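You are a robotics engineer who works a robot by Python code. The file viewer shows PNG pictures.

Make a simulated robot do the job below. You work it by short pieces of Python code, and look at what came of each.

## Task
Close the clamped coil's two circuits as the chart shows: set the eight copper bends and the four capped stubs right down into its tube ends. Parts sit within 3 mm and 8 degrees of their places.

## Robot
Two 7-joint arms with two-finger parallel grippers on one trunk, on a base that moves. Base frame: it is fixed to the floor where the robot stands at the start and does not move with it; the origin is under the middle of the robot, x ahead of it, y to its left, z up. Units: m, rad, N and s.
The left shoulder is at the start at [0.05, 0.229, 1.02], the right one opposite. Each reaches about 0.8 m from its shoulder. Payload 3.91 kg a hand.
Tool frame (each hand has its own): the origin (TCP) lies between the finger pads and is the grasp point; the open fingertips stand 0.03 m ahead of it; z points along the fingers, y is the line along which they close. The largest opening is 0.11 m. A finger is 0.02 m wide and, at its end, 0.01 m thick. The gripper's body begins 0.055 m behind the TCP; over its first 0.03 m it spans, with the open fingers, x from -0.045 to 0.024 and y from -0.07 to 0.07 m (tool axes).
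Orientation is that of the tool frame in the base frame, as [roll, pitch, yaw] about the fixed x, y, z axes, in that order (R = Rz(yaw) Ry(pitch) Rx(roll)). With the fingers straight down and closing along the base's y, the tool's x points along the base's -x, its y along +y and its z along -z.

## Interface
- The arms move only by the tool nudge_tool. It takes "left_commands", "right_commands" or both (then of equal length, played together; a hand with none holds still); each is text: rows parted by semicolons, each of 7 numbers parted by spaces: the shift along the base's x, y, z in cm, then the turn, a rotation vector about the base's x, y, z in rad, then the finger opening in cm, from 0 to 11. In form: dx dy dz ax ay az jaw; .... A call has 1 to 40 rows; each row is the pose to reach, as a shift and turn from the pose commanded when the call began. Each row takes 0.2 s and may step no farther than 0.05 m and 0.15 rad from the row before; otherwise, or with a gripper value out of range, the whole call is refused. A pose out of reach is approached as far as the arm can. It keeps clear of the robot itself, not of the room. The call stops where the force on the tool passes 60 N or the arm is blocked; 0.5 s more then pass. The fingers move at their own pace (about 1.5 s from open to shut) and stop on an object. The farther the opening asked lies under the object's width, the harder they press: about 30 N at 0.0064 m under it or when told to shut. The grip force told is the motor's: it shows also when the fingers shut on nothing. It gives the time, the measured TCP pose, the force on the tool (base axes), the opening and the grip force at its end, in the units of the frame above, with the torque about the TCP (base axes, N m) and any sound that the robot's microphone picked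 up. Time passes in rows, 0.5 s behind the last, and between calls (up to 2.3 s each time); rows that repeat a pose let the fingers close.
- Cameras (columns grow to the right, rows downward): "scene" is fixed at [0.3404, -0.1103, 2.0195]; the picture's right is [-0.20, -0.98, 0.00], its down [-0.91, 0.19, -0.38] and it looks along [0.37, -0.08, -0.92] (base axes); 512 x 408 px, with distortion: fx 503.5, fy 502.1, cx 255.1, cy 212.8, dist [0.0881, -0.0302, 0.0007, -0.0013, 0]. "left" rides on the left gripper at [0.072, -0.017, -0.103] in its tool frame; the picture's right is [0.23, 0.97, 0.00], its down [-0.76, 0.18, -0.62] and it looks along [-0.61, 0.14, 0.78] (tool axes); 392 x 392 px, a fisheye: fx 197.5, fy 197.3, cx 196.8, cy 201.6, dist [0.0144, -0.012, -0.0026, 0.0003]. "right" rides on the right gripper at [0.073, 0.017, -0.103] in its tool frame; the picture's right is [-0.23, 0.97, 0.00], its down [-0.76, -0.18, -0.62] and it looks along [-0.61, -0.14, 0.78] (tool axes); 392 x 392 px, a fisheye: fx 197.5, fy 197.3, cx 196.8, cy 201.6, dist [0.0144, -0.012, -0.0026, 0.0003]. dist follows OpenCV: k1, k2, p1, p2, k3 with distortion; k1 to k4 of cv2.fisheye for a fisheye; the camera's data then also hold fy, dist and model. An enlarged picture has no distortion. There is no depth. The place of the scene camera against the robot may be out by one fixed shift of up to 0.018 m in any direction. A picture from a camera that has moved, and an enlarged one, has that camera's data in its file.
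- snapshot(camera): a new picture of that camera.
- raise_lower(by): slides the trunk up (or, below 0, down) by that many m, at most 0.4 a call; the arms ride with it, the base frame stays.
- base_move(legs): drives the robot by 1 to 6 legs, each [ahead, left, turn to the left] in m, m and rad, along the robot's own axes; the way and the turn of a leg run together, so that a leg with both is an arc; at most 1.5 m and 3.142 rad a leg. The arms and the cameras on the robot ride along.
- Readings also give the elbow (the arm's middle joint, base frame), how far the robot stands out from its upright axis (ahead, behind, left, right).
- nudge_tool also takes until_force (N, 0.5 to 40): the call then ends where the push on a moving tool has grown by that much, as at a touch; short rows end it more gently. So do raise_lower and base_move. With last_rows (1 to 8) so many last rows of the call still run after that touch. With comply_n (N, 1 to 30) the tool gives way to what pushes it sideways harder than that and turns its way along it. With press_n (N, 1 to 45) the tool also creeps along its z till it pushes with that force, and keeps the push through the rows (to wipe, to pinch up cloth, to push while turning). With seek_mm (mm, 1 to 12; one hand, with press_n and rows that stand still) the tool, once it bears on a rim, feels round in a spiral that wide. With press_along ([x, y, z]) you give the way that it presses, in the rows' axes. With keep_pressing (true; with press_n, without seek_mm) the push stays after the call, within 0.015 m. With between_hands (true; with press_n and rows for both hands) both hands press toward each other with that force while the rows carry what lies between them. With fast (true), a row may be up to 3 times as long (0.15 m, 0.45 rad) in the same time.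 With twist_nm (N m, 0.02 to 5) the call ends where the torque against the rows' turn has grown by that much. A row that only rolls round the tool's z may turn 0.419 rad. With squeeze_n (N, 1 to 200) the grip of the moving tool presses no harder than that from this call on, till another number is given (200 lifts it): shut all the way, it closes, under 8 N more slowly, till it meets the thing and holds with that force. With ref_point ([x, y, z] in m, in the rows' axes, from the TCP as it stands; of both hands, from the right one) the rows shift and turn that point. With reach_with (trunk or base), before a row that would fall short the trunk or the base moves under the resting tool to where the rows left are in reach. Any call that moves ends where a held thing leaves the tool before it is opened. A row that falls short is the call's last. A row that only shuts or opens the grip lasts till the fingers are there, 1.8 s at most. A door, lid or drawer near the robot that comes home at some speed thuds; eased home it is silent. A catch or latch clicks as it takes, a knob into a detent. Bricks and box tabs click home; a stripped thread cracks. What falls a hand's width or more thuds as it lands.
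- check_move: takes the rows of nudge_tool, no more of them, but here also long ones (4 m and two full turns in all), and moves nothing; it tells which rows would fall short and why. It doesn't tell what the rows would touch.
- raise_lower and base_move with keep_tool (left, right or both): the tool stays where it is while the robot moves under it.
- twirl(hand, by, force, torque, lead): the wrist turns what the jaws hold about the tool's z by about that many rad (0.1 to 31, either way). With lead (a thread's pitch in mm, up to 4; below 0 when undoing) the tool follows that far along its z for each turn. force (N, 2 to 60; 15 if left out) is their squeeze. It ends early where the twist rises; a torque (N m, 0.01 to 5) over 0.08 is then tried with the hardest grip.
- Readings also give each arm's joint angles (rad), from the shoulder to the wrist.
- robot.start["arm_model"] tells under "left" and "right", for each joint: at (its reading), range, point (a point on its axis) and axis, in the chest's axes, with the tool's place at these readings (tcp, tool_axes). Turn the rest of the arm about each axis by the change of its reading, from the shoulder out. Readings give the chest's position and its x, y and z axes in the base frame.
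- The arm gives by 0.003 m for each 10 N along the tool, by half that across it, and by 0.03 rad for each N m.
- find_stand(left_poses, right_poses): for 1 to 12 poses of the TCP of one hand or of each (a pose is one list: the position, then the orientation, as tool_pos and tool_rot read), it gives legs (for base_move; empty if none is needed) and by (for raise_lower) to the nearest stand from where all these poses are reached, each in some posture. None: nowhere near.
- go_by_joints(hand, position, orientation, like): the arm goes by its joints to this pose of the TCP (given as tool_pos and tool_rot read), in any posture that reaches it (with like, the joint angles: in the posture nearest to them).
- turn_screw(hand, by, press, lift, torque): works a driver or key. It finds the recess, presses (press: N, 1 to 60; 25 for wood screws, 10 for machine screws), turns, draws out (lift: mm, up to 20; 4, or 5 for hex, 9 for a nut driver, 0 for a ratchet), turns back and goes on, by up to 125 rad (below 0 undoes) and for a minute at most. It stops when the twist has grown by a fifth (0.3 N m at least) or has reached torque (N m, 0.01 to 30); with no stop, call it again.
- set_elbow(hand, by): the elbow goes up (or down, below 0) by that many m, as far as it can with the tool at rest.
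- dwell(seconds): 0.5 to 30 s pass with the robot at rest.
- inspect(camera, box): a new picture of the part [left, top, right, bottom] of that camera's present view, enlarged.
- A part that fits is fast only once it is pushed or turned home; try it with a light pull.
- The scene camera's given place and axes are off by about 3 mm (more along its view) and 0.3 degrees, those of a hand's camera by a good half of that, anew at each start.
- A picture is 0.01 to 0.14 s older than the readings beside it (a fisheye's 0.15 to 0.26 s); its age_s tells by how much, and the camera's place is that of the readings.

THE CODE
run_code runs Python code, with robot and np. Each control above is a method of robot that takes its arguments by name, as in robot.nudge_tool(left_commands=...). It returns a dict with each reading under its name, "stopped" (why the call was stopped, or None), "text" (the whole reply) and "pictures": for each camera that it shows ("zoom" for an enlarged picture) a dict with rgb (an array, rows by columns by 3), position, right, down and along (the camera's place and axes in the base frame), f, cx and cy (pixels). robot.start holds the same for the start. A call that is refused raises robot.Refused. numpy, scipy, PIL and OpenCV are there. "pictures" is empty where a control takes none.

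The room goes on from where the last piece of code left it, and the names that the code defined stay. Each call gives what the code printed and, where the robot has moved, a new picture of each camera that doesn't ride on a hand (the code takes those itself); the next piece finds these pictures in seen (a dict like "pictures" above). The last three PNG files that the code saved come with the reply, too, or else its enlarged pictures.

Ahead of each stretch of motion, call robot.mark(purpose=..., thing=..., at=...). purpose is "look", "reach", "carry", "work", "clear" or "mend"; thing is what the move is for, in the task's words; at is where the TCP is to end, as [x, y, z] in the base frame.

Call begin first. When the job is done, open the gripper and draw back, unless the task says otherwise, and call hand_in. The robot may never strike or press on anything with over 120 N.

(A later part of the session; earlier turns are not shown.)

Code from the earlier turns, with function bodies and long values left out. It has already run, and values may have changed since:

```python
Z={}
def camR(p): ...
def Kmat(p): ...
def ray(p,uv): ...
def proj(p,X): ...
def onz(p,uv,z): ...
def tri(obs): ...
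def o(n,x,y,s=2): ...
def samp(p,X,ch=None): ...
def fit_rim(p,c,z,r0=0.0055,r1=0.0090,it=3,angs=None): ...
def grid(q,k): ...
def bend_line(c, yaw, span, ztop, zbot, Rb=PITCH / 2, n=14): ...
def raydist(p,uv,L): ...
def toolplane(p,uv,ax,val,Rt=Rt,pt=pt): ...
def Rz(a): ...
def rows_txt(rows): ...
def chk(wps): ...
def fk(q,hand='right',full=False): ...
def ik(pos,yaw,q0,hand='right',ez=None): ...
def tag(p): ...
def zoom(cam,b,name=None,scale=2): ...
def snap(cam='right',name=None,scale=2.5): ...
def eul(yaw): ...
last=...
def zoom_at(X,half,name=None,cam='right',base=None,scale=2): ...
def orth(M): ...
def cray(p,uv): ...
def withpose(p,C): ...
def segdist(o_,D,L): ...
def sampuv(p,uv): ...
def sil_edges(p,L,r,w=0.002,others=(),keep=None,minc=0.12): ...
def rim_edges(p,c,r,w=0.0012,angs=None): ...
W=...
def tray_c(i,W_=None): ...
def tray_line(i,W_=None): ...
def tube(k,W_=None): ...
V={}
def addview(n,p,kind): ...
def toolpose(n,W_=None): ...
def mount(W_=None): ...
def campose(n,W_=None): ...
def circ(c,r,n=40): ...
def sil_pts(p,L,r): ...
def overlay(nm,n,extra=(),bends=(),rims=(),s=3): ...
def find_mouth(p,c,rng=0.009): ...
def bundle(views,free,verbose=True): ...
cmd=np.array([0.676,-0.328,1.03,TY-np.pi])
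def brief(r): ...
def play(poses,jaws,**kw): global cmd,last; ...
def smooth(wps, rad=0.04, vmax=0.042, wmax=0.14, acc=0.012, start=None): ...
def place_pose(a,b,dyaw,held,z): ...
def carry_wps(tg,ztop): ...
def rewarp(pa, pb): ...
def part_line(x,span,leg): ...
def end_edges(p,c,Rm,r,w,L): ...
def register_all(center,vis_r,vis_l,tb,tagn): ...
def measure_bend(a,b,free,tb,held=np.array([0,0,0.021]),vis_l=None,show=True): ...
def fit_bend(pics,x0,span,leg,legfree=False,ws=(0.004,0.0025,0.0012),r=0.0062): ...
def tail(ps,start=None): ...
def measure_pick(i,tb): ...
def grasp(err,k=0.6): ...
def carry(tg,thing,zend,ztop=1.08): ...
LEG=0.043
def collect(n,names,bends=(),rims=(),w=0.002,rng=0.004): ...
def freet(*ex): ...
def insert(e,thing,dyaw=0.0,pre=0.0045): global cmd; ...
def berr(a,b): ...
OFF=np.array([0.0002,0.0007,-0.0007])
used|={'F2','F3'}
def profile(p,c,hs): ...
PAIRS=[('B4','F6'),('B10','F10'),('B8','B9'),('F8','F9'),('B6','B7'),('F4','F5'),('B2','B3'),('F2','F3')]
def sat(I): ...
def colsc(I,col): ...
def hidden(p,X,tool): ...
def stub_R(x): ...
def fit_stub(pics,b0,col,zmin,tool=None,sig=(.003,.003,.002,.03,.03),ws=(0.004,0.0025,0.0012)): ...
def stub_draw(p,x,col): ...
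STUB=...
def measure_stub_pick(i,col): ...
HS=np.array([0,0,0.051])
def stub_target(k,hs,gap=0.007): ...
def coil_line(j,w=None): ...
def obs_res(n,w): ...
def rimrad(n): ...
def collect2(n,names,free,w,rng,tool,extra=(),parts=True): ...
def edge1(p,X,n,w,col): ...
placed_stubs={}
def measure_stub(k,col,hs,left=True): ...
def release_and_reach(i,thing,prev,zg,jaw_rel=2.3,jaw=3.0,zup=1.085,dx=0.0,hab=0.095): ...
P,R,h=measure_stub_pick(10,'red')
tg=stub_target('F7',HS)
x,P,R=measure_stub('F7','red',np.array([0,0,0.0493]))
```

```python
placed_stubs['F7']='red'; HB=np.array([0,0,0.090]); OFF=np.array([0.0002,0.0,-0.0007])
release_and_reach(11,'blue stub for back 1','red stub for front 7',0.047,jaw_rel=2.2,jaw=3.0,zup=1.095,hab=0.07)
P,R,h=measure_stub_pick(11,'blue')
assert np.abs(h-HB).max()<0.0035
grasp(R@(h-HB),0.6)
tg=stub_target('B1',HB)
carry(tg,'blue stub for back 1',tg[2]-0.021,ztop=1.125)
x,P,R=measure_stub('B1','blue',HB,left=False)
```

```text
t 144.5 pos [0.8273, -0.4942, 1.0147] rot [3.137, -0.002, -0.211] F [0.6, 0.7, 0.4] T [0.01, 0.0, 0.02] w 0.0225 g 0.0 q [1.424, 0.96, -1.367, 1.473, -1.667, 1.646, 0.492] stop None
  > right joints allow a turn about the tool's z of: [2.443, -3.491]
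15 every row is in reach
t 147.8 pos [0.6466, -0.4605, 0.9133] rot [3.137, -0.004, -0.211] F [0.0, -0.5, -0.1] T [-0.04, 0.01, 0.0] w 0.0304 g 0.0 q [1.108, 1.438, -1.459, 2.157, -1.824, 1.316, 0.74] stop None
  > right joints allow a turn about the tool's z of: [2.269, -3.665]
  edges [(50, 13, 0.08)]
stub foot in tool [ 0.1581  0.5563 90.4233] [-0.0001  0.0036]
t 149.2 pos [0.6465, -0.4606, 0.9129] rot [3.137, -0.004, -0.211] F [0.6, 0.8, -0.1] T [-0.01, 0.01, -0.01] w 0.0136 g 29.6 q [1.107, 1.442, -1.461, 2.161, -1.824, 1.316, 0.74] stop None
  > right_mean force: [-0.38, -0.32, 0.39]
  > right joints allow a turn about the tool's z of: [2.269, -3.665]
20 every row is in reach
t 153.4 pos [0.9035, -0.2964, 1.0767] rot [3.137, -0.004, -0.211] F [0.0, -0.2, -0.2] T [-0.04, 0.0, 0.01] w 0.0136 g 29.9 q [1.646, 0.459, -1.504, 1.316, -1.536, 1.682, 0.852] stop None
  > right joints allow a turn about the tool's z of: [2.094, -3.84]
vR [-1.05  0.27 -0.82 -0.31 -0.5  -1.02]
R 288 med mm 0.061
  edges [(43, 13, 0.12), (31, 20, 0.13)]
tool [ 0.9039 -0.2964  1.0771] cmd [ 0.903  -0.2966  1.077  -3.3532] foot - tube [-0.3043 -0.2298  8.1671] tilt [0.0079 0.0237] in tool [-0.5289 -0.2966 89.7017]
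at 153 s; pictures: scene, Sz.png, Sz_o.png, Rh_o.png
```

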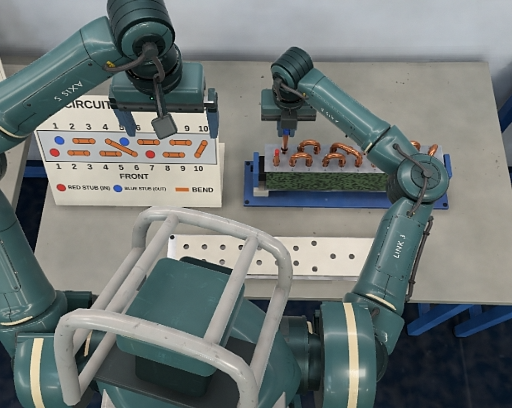

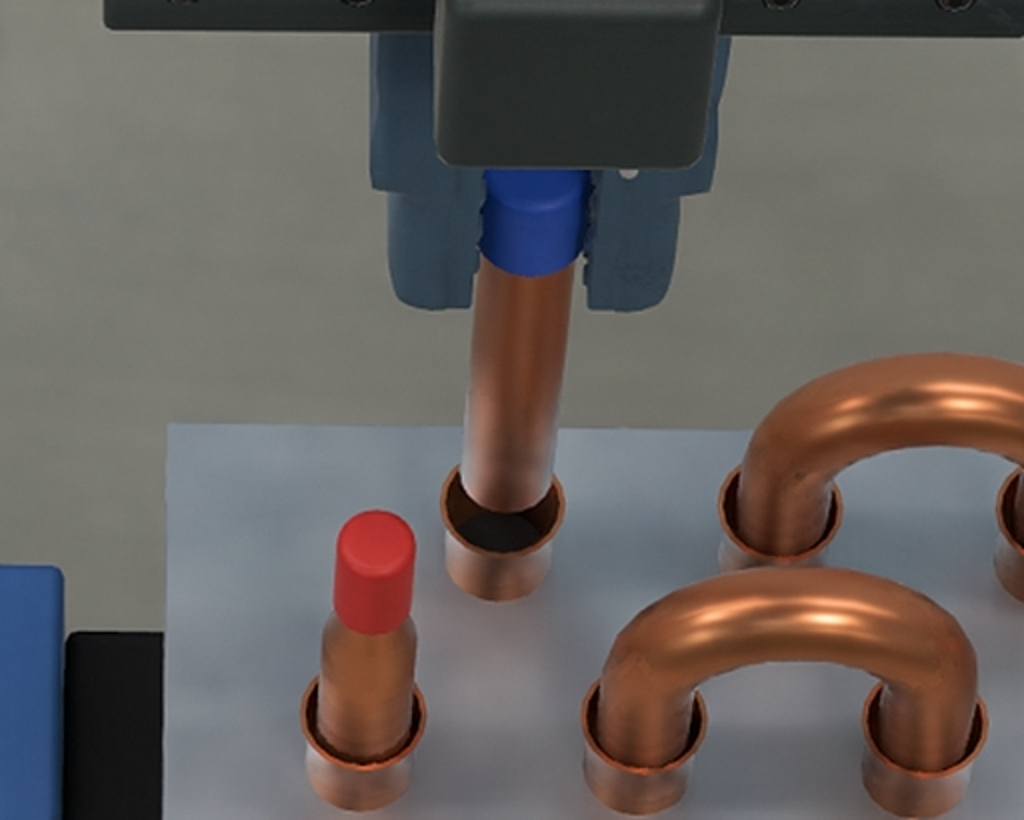

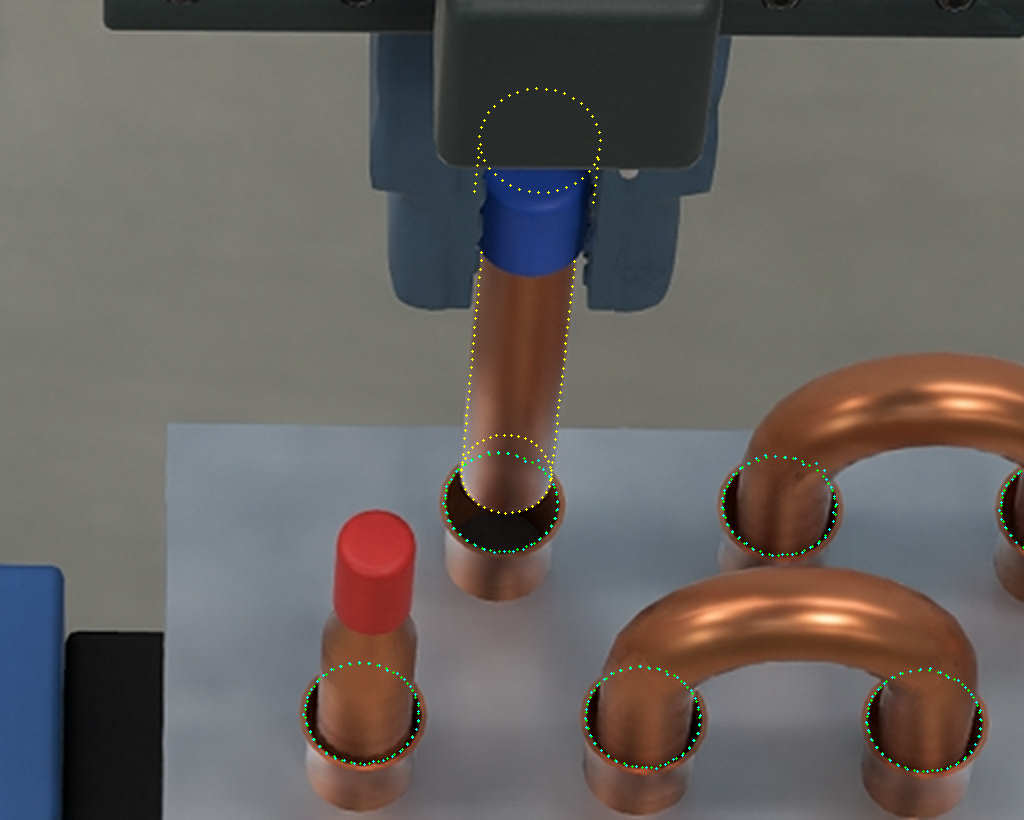

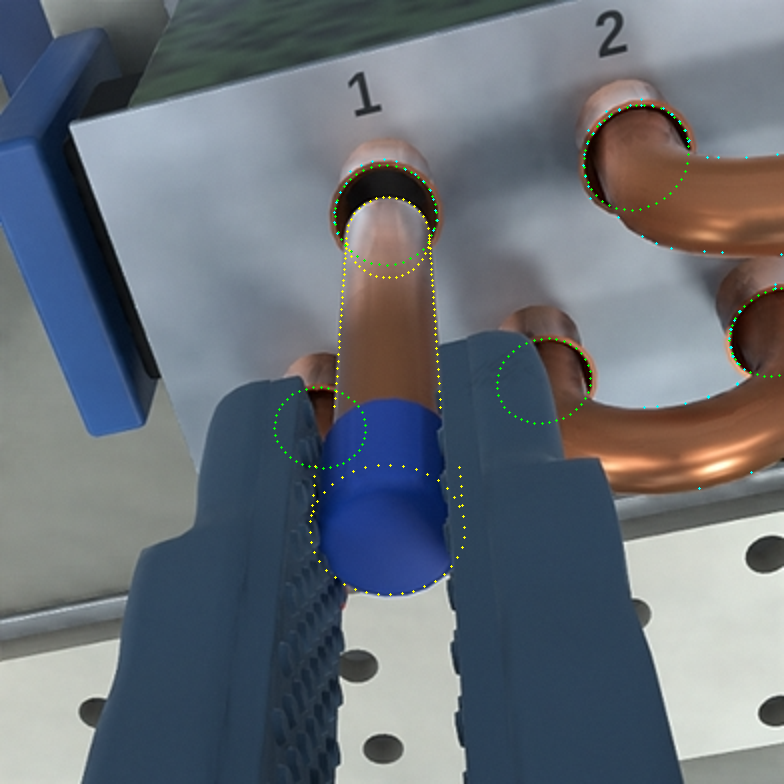

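```python
e=x[:3]-tube('B1'); e[:2]*=0.5
insert(e,'blue stub for back 1',pre=0.0038); used.add('B1')
x,P,R=measure_stub('B1','blue',HB,left=False)
```

```text
t 155.4 pos [0.9031, -0.2959, 1.0553] rot [3.138, -0.009, -0.211] F [0.0, -1.0, 9.0] T [-0.05, 0.02, 0.03] w 0.0136 g 30.1 q [1.611, 0.464, -1.518, 1.33, -1.56, 1.646, 0.857] stop None
  > right joints allow a turn about the tool's z of: [2.094, -3.84]
went 21.4 of 22.2
vR [-0.25  0.24 -0.14  0.12 -0.23  0.31]
R 210 med mm 0.06
  edges [(24, 0, 0.06), (17, 7, 0.04)]
tool [ 0.9036 -0.2955  1.0545] cmd [ 0.9032 -0.2965  1.051  -3.3532] foot - tube [  1.8489  -0.2535 -13.9323] tilt [ 0.0013 -0.0046] in tool [ 1.7317 -0.0717 89.2588]
at 155 s; pictures: scene, Sz.png, Sz_o.png, Rh_o.png
```

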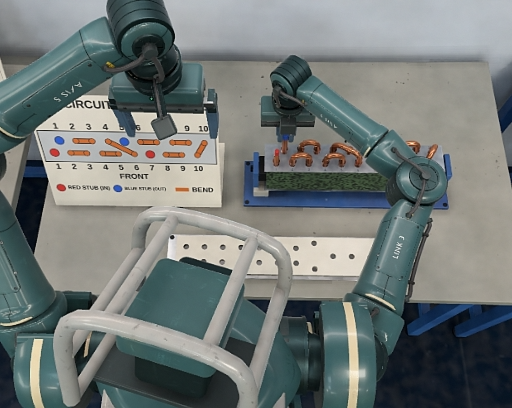

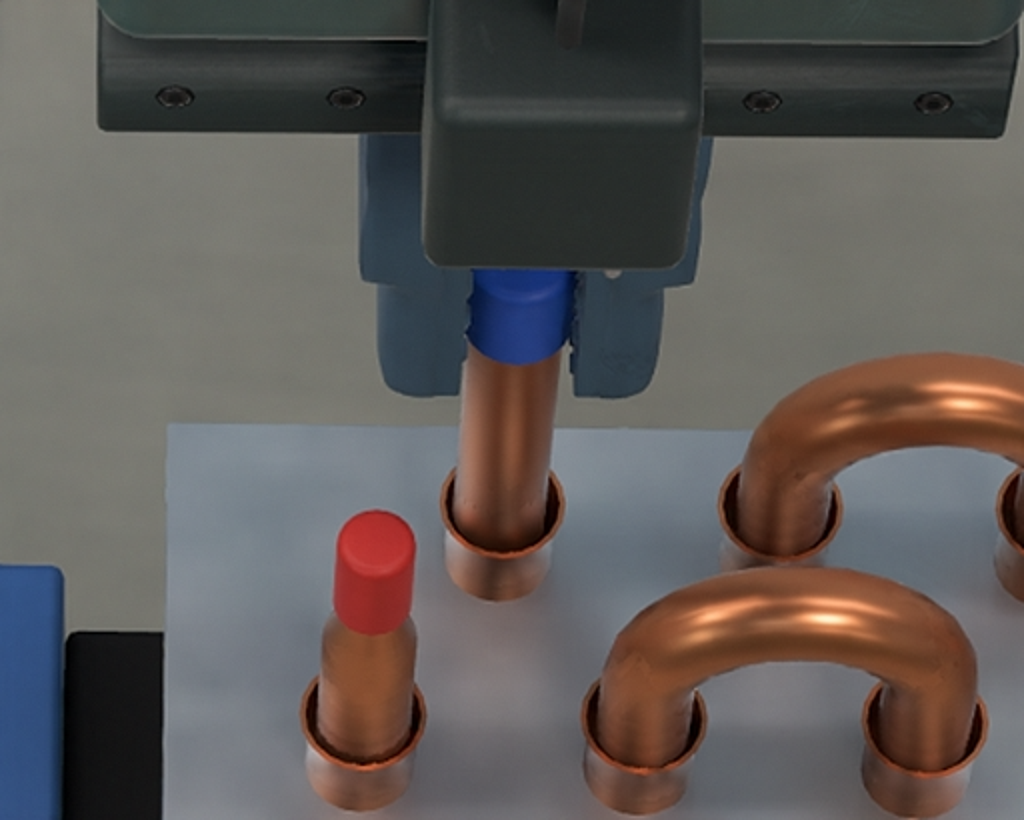

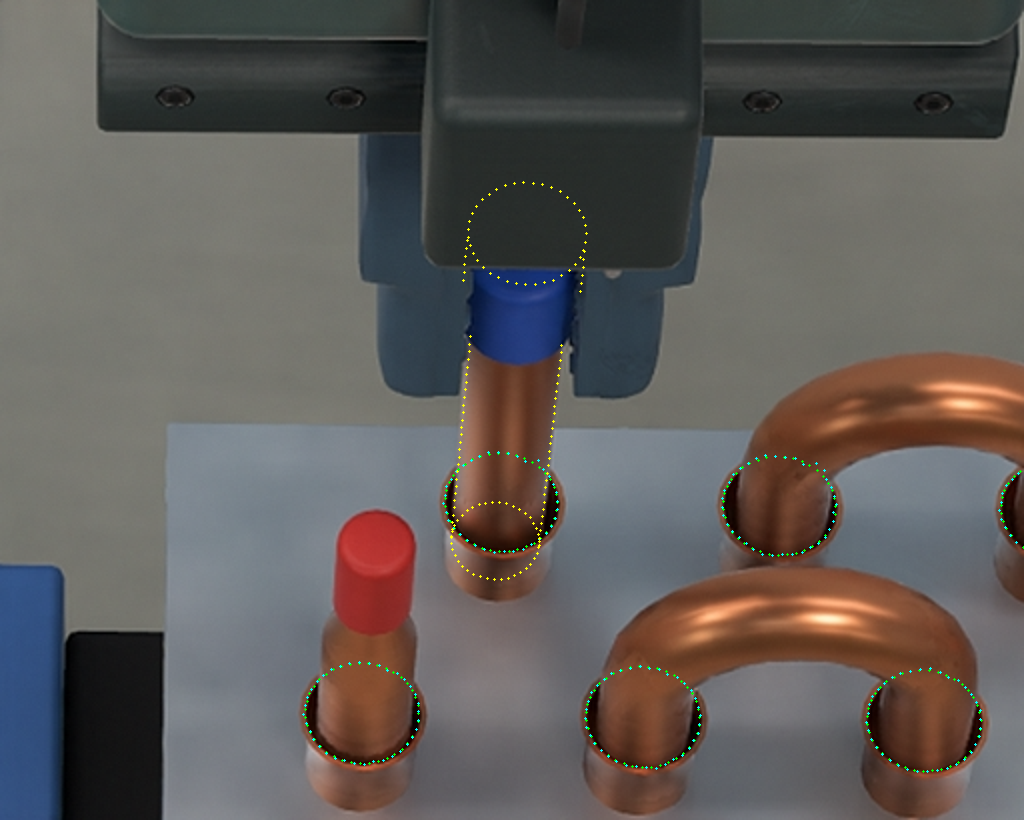

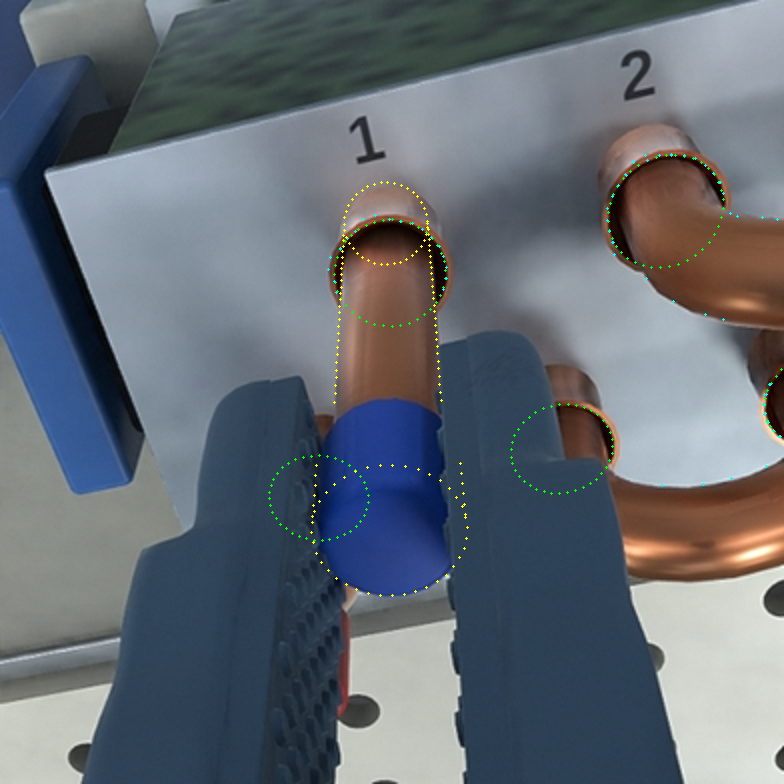

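```python
placed_stubs['B1']='blue'
release_and_reach(12,'blue stub for back 5','blue stub for back 1',0.047,jaw_rel=2.8,jaw=2.8,zup=1.115,hab=0.07)
P,R,h=measure_stub_pick(12,'blue')
assert np.abs(h-HB).max()<0.0035
grasp(R@(h-HB),0.6)
tg=stub_target('B5',HB)
s=cmd.copy(); pre=[s+[0,0,d,0] for d in (0.003,0.009)]
t1=tg.copy(); t1[2]=1.104
pa=smooth(carry_wps(t1,1.13),rad=[0.04,0.06,0.03,0,0],vmax=0.038,acc=0.007,start=pre[-1])
ps=np.vstack([pre,pa[1:-1],[np.r_[tg[:2],z_,tg[3]] for z_ in (1.098,1.088,1.081,1.0777,tg[2])]]); print(ps[-9:]-tg)
rows=[[*((p[:3]-cmd[:3])*100),0,0,p[3]-cmd[3],0] for p in ps]
t=robot.check_move(right_commands=rows_txt(rows))['text']; print(t); assert 'short' not in t
robot.mark(purpose='carry',thing='blue stub for back 5',at=[tg[0],tg[1],tg[2]-0.021]); play(ps,0)
x,P,R=measure_stub('B5','blue',HB)
```

```text
t 156.1 pos [0.904, -0.2967, 1.0532] rot [3.138, 0.002, -0.21] F [0.1, -0.2, 0.3] T [0.0, -0.02, 0.04] w 0.0275 g 0.1 q [1.607, 0.463, -1.52, 1.325, -1.557, 1.648, 0.853] stop None
  > right joints allow a turn about the tool's z of: [2.094, -3.84]
19 every row is in reach
t 160.1 pos [0.6357, -0.5026, 0.9115] rot [3.138, 0.002, -0.21] F [-0.4, -0.2, 0.9] T [0.0, -0.03, 0.0] w 0.0275 g 0.1 q [1.26, 1.52, -1.625, 2.079, -1.77, 1.265, 0.581] stop None
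  > right joints allow a turn about the tool's z of: [2.269, -3.491]
  edges [(50, 13, 0.13)]
stub foot in tool [ 2.2708  0.5769 90.559 ] [0.0008 0.0053]
t 161.2 pos [0.6377, -0.5041, 0.9132] rot [3.138, 0.002, -0.21] F [-0.8, 0.1, 0.0] T [0.02, 0.03, -0.01] w 0.0138 g 30.4 q [1.26, 1.518, -1.625, 2.075, -1.77, 1.267, 0.581] stop None
  > right_mean force: [-0.15, 0.14, 0.22]
  > right joints allow a turn about the tool's z of: [2.269, -3.491]
[[-0.0355 -0.009   0.053  -0.0003]
 [-0.0125 -0.0032  0.0514 -0.0001]
 [-0.0001 -0.      0.0416 -0.    ]
 [ 0.      0.      0.031   0.    ]
 [ 0.      0.      0.021   0.    ]
 [ 0.      0.      0.011   0.    ]
 [ 0.      0.      0.004   0.    ]
 [ 0.      0.      0.0007  0.    ]
 [ 0.      0.      0.      0.    ]]
every row is in reach
t 165.7 pos [0.87, -0.4461, 1.0767] rot [3.138, 0.002, -0.21] F [0.6, 0.3, 0.1] T [-0.03, -0.03, 0.03] w 0.0138 g 30.7 q [1.628, 0.77, -1.473, 1.333, -1.564, 1.717, 0.559] stop None
  > right joints allow a turn about the tool's z of: [2.443, -3.491]
vR [ 0.28  0.9  -0.7  -1.68 -0.82  0.55]
R 362 med mm 0.06
vL [-2.02  0.83 -0.67  1.13 -0.27  3.44]
L 496 med mm 0.068
  edges [(41, 2, 0.14), (29, 21, 0.17), (37, 8, 0.25)]
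tool [ 0.8718 -0.4448  1.0769] cmd [ 0.871  -0.4456  1.077  -3.3532] foot - tube [-1.2032 -0.0189  7.4417] tilt [0.0037 0.0199] in tool [-0.7485 -0.0792 90.2552]
at 166 s; pictures: scene, Sz_o.png, Rh_o.png, Lz_o.png
```

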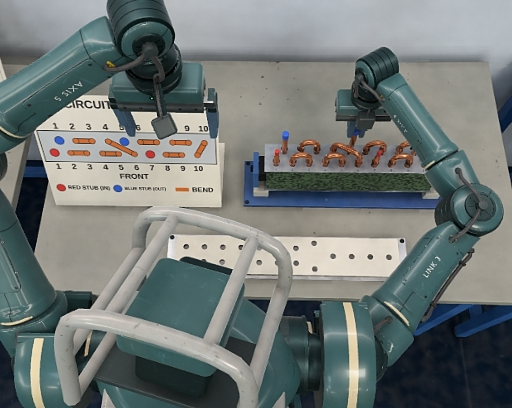

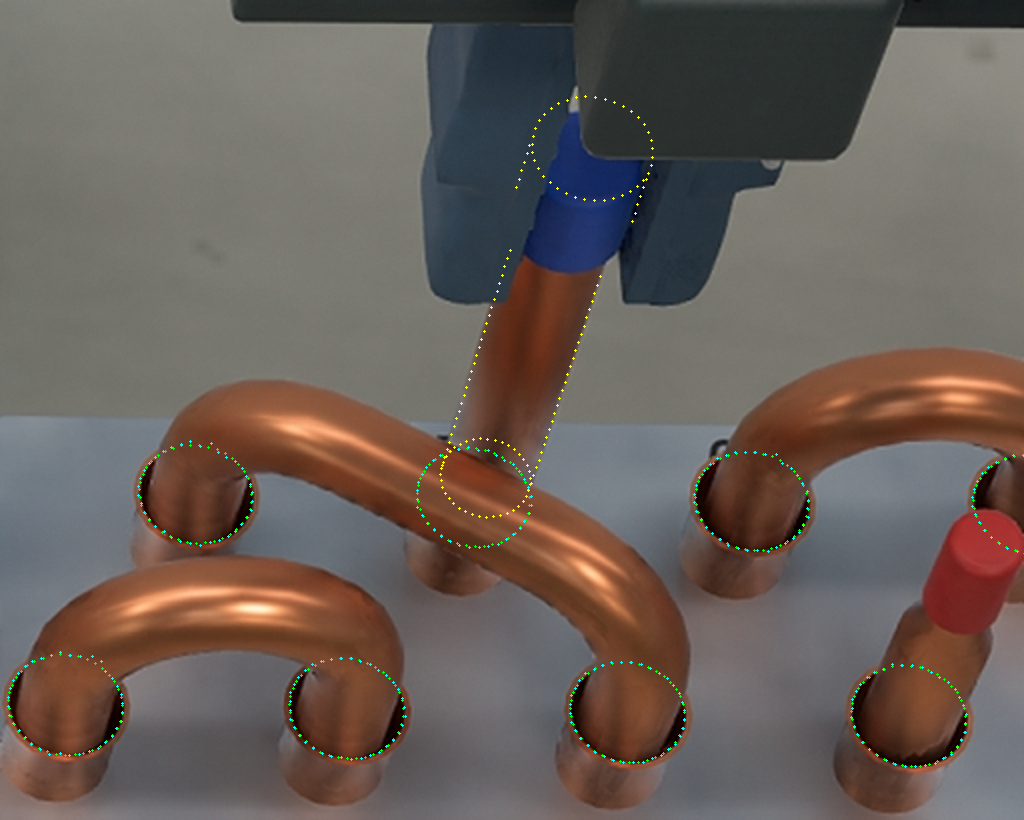

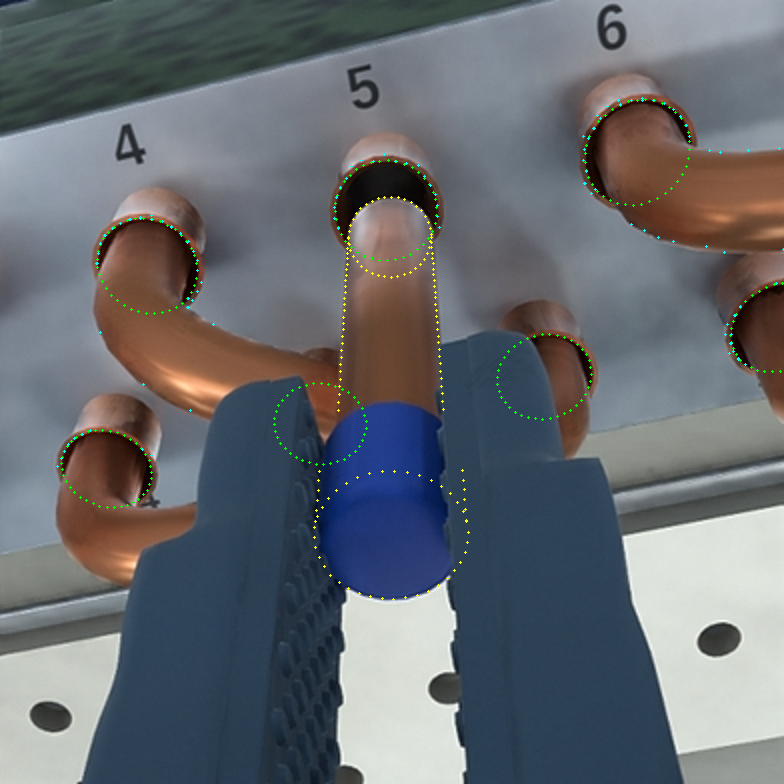

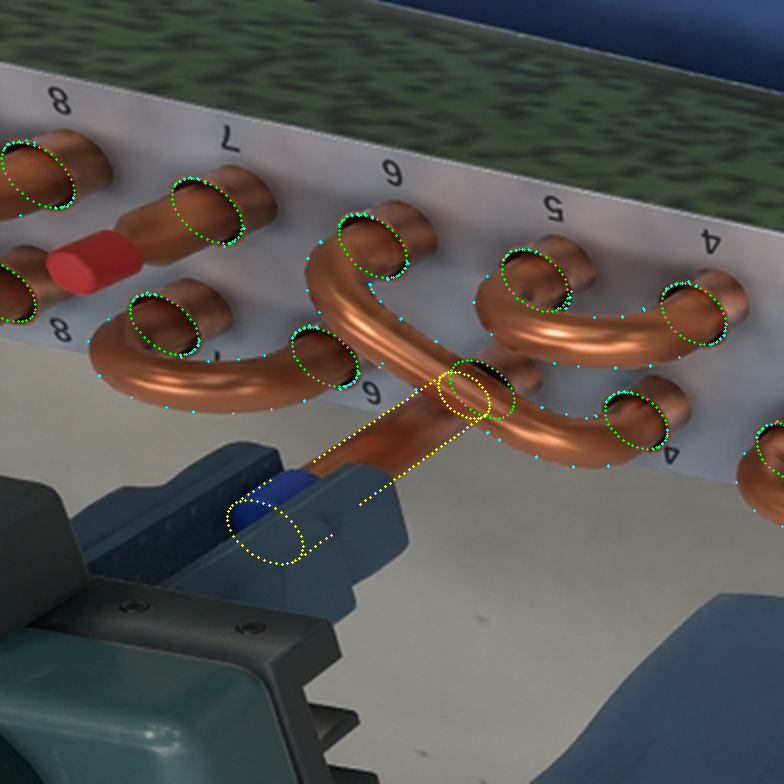

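```python
insert(np.array([-0.0008,0,0.0073]),'blue stub for back 5',pre=0.0038); used.add('B5')
x,P,R=measure_stub('B5','blue',HB)
```

```text
t 167.7 pos [0.8714, -0.4454, 1.0558] rot [3.138, 0.0, -0.21] F [-0.4, -0.2, 5.4] T [-0.05, 0.01, 0.0] w 0.0138 g 29.6 q [1.59, 0.773, -1.484, 1.344, -1.583, 1.674, 0.56] stop None
  > right joints allow a turn about the tool's z of: [2.443, -3.491]
went 20.9 of 21.3
vR [-0.09  0.44 -1.75 -1.2  -0.7   0.54]
R 318 med mm 0.061
vL [-2.59 -1.49  0.34  2.02 -2.21  4.64]
L 499 med mm 0.1
  edges [(21, 0, 0.12), (17, 7, 0.28), (13, 0, 0.03)]
tool [ 0.8727 -0.4444  1.0543] cmd [ 0.8718 -0.4456  1.0519 -3.3532] foot - tube [  0.5772  -0.37   -17.0559] tilt [-0.0143 -0.0064] in tool [ 0.0752  0.3787 92.1197]
at 168 s; pictures: scene, Sz_o.png, Rh_o.png, Lz_o.png
```

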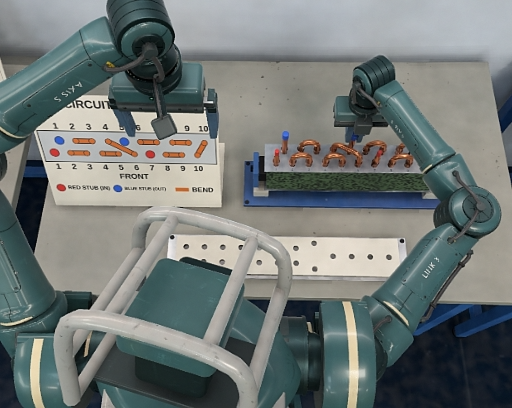

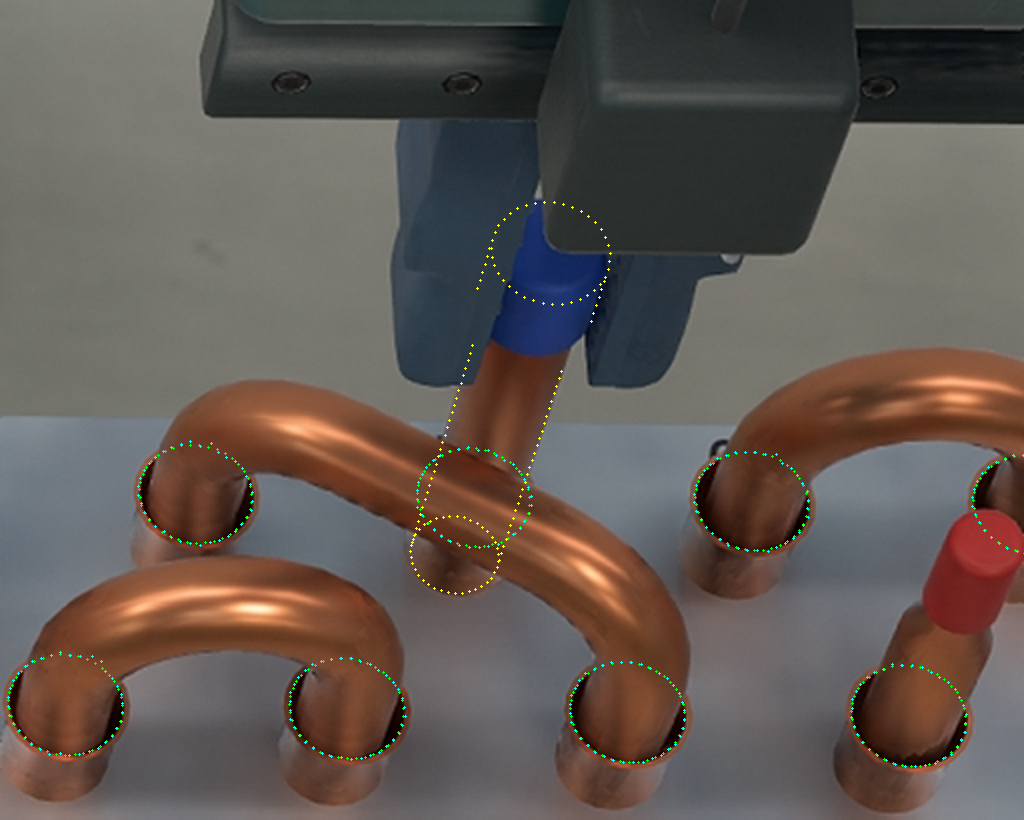

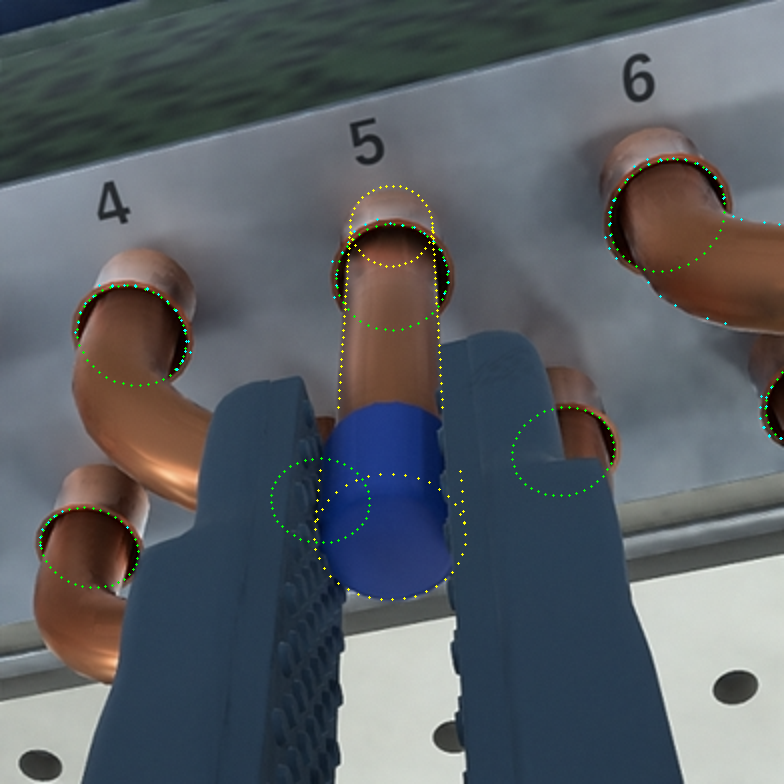

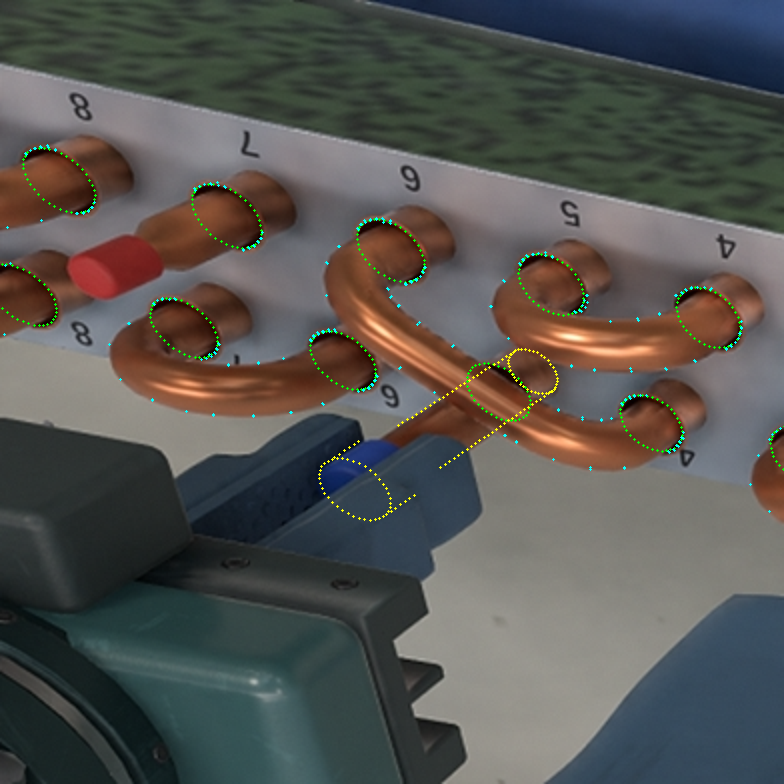

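```python
placed_stubs['B5']='blue'
s=cmd.copy(); end=np.array([0.635,-0.60,1.13,s[3]]); up=s.copy(); up[2]=1.125
ps=tail(smooth([up,end],rad=0.03,vmax=0.04,acc=0.008,start=s+[0,0,0.003,0])); jw=[2.8 if k<3 else 8.0 for k in range(len(ps))]
t=robot.check_move(right_commands=rows_txt([[*((p[:3]-cmd[:3])*100),0,0,0,j] for p,j in zip(ps,jw)]))['text']; print(t); assert 'short' not in t
robot.mark(purpose='clear',thing='blue stub for back 5',at=end[:3].tolist())
play([s+[0,0,d,0] for d in (0.001,0.003)],2.8); assert last['right_gripper_width']>0.024
play(ps,jw)
pl=snap('left'); vl=W['vL'].copy(); addview('L',pl,'scene'); W['vL']=vl
zoom_at(tube('F3'),32,'La',cam='left',base=pl); zoom_at(tube('F8'),26,'Lb',cam='left',base=pl)
ex=[tube(q)+np.outer(np.linspace(0,STUB[cc]['top'],5),[0,0,1]) for q,cc in placed_stubs.items()]
for w_,pt_ in ((0.003,False),(0.0015,True),(0.0012,True)):
    collect2('L',['La','Lb'],[],w_,0.002,None,ex,pt_)
    if w_<0.0013: V['L']['obs']=[q for q in V['L']['obs'] if q[0]=='prim']
    bundle(['L'],[],w_<0.0013)
zoom('scene',[262,118,357,194],'finL'); zoom('scene',[352,118,447,194],'finR')
pics=[withpose(Z[a],campose(b)) for a,b in (('finL','s'),('finR','s'),('La','L'),('Lb','L'))]
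for a,b in PAIRS:
    d=tube(a)-tube(b); c=(tube(a)+tube(b))/2+[0,0,LEG-0.014]; yw=np.arctan2(d[1],d[0])
    x=fit_bend(pics,np.r_[c,0,0,yw],np.linalg.norm(d),LEG,ws=(0.003,0.0012)); print(a,b,'apex off mm',((x[:3]-c)*1000).round(1),'deg',np.degrees(x[3:6]-[0,0,yw]).round(1))
for k,col in placed_stubs.items():
    b0=tube(k)-[0,0,0.014]; x=fit_stub(pics,b0,col,tube(k)[2],sig=(.001,.001,.003,.06,.06),ws=(0.003,0.0012)); print(k,col,((x[:3]-b0)*1000).round(1),np.degrees(x[3:]).round(1))
zoom('scene',[20,85,465,220],'finAll')
```

```text
every row is in reach
t 169.2 pos [0.8723, -0.4442, 1.0544] rot [3.138, 0.003, -0.21] F [0.3, 0.2, 1.2] T [0.02, -0.01, 0.02] w 0.0285 g 0.0 q [1.588, 0.771, -1.484, 1.339, -1.583, 1.676, 0.559] stop None
  > right joints allow a turn about the tool's z of: [2.443, -3.491]
t 172.2 pos [0.6354, -0.5991, 1.1305] rot [3.141, -0.001, -0.211] F [0.9, -0.2, -0.2] T [0.0, 0.04, -0.01] w 0.0801 g 0.0 q [1.693, 1.557, -1.333, 1.789, -1.491, 1.92, 0.237] stop None
  > right joints allow a turn about the tool's z of: [2.618, -3.142]
vL [-1.57  2.12  0.42 -0.13  1.38  2.45]
L 243 med mm 0.105
  edges [[45, 0, 0], [34, 0, 0], [64, 0, 0], [41, 0, 0]] med [0.07, 0.13, 0.1, 0.09]
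B4 F6 apex off mm [ 0.3  0.1 -0.2] deg [ 0.8 -0.1  0.6]
  edges [[0, 0, 0], [40, 0, 0], [0, 0, 0], [46, 0, 0]] med [None, 0.05, None, 0.05]
B10 F10 apex off mm [ 0.1  0.2 -0.1] deg [0.4 0.9 0. ]
  edges [[0, 0, 0], [53, 0, 0], [0, 0, 0], [44, 0, 0]] med [None, 0.05, None, 0.04]
B8 B9 apex off mm [ 0.2  0.1 -0.2] deg [ 0.2  1.3 -0.1]
  edges [[0, 0, 0], [46, 0, 0], [0, 0, 0], [36, 0, 0]] med [None, 0.1, None, 0.14]
F8 F9 apex off mm [ 0.2 -0.2 -0.3] deg [-0.2 -0.3  0. ]
  edges [[0, 0, 0], [52, 0, 0], [5, 0, 0], [46, 0, 0]] med [None, 0.05, 0.1, 0.08]
B6 B7 apex off mm [ 0.5 -0.1 -0.3] deg [ 0.9  0.7 -0. ]
  edges [[45, 0, 0], [0, 0, 0], [42, 0, 0], [10, 0, 0]] med [0.1, None, 0.1, 0.08]
F4 F5 apex off mm [ 0.5  1.3 -0.4] deg [0.8 3.4 0.1]
  edges [[54, 0, 0], [0, 0, 0], [42, 0, 0], [0, 0, 0]] med [0.08, None, 0.16, None]
B2 B3 apex off mm [ 0.6  0.5 -0.6] deg [ 1.3  2.9 -0.3]
  edges [[43, 0, 0], [0, 0, 0], [44, 0, 0], [0, 0, 0]] med [0.06, None, 0.1, None]
F2 F3 apex off mm [ 0.7  0.3 -0.4] deg [ 0.6  1.2 -0.2]
  edges [(21, 13, 0.04), (0, 0, None), (11, 0, 0.38), (0, 0, None)]
F1 red [-0.5 -0.1  0.8] [-0.2 -0.3]
  edges [(0, 0, None), (17, 3, 0.13), (0, 0, None), (25, 3, 0.07)]
F7 red [ 0.2  0.2 -0.3] [0.4 0.2]
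  edges [(45, 13, 0.18), (0, 0, None), (0, 0, None), (0, 0, None)]
B1 blue [ 0.1  0.3 -1.2] [-0.2 -0.7]
  edges [(36, 9, 0.12), (22, 13, 0.09), (36, 7, 0.11), (37, 13, 0.13)]
B5 blue [ 0.6 -0.5 -2.2] [-0.6 -0.5]
at 172 s; pictures: scene, finL.png, finR.png, finAll.png
```

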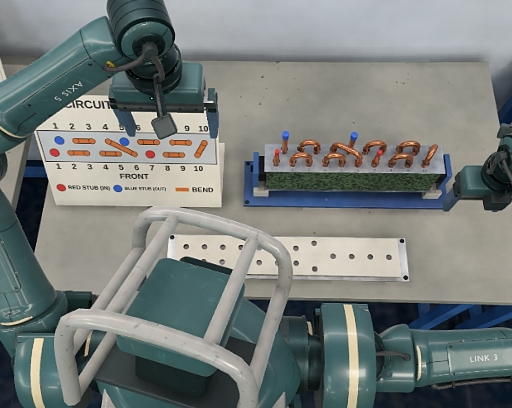

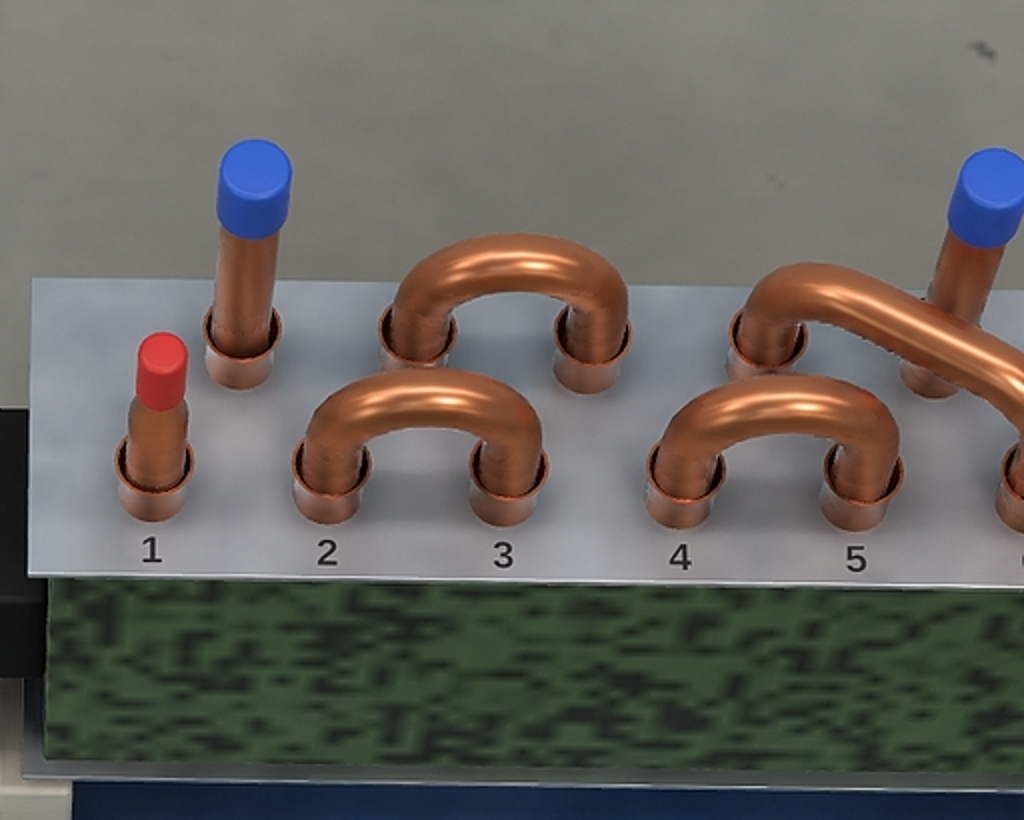

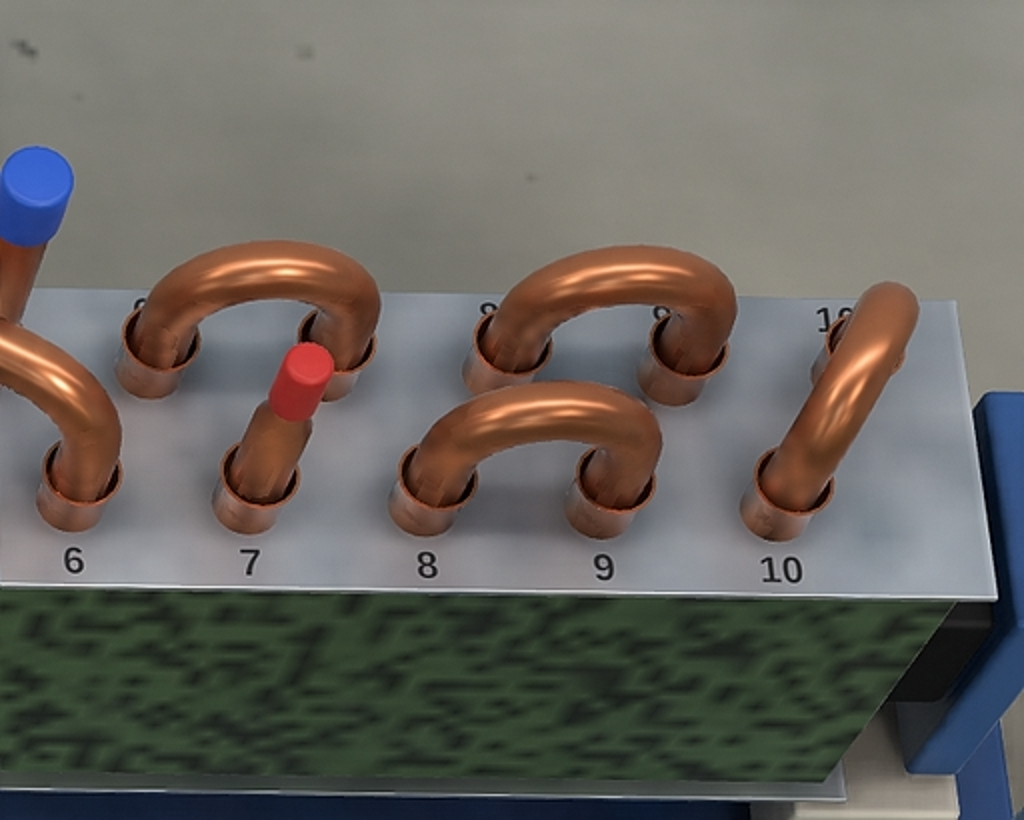

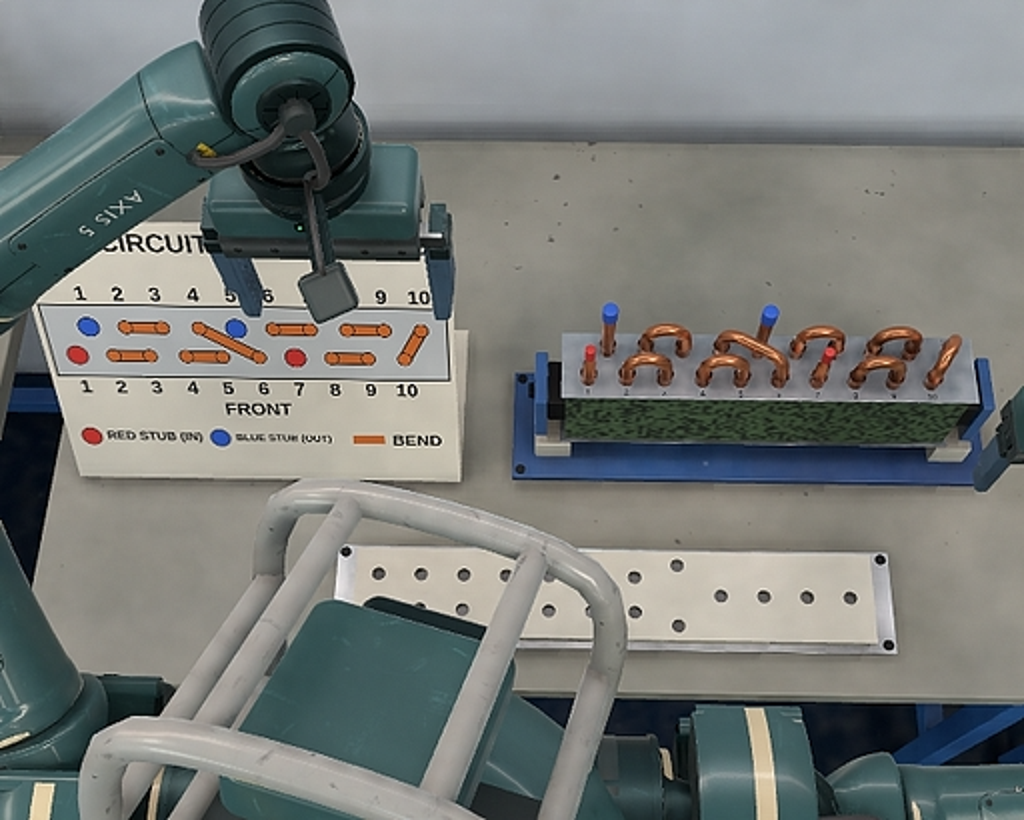

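Request:
hand_in()

```text
Handed in.
```

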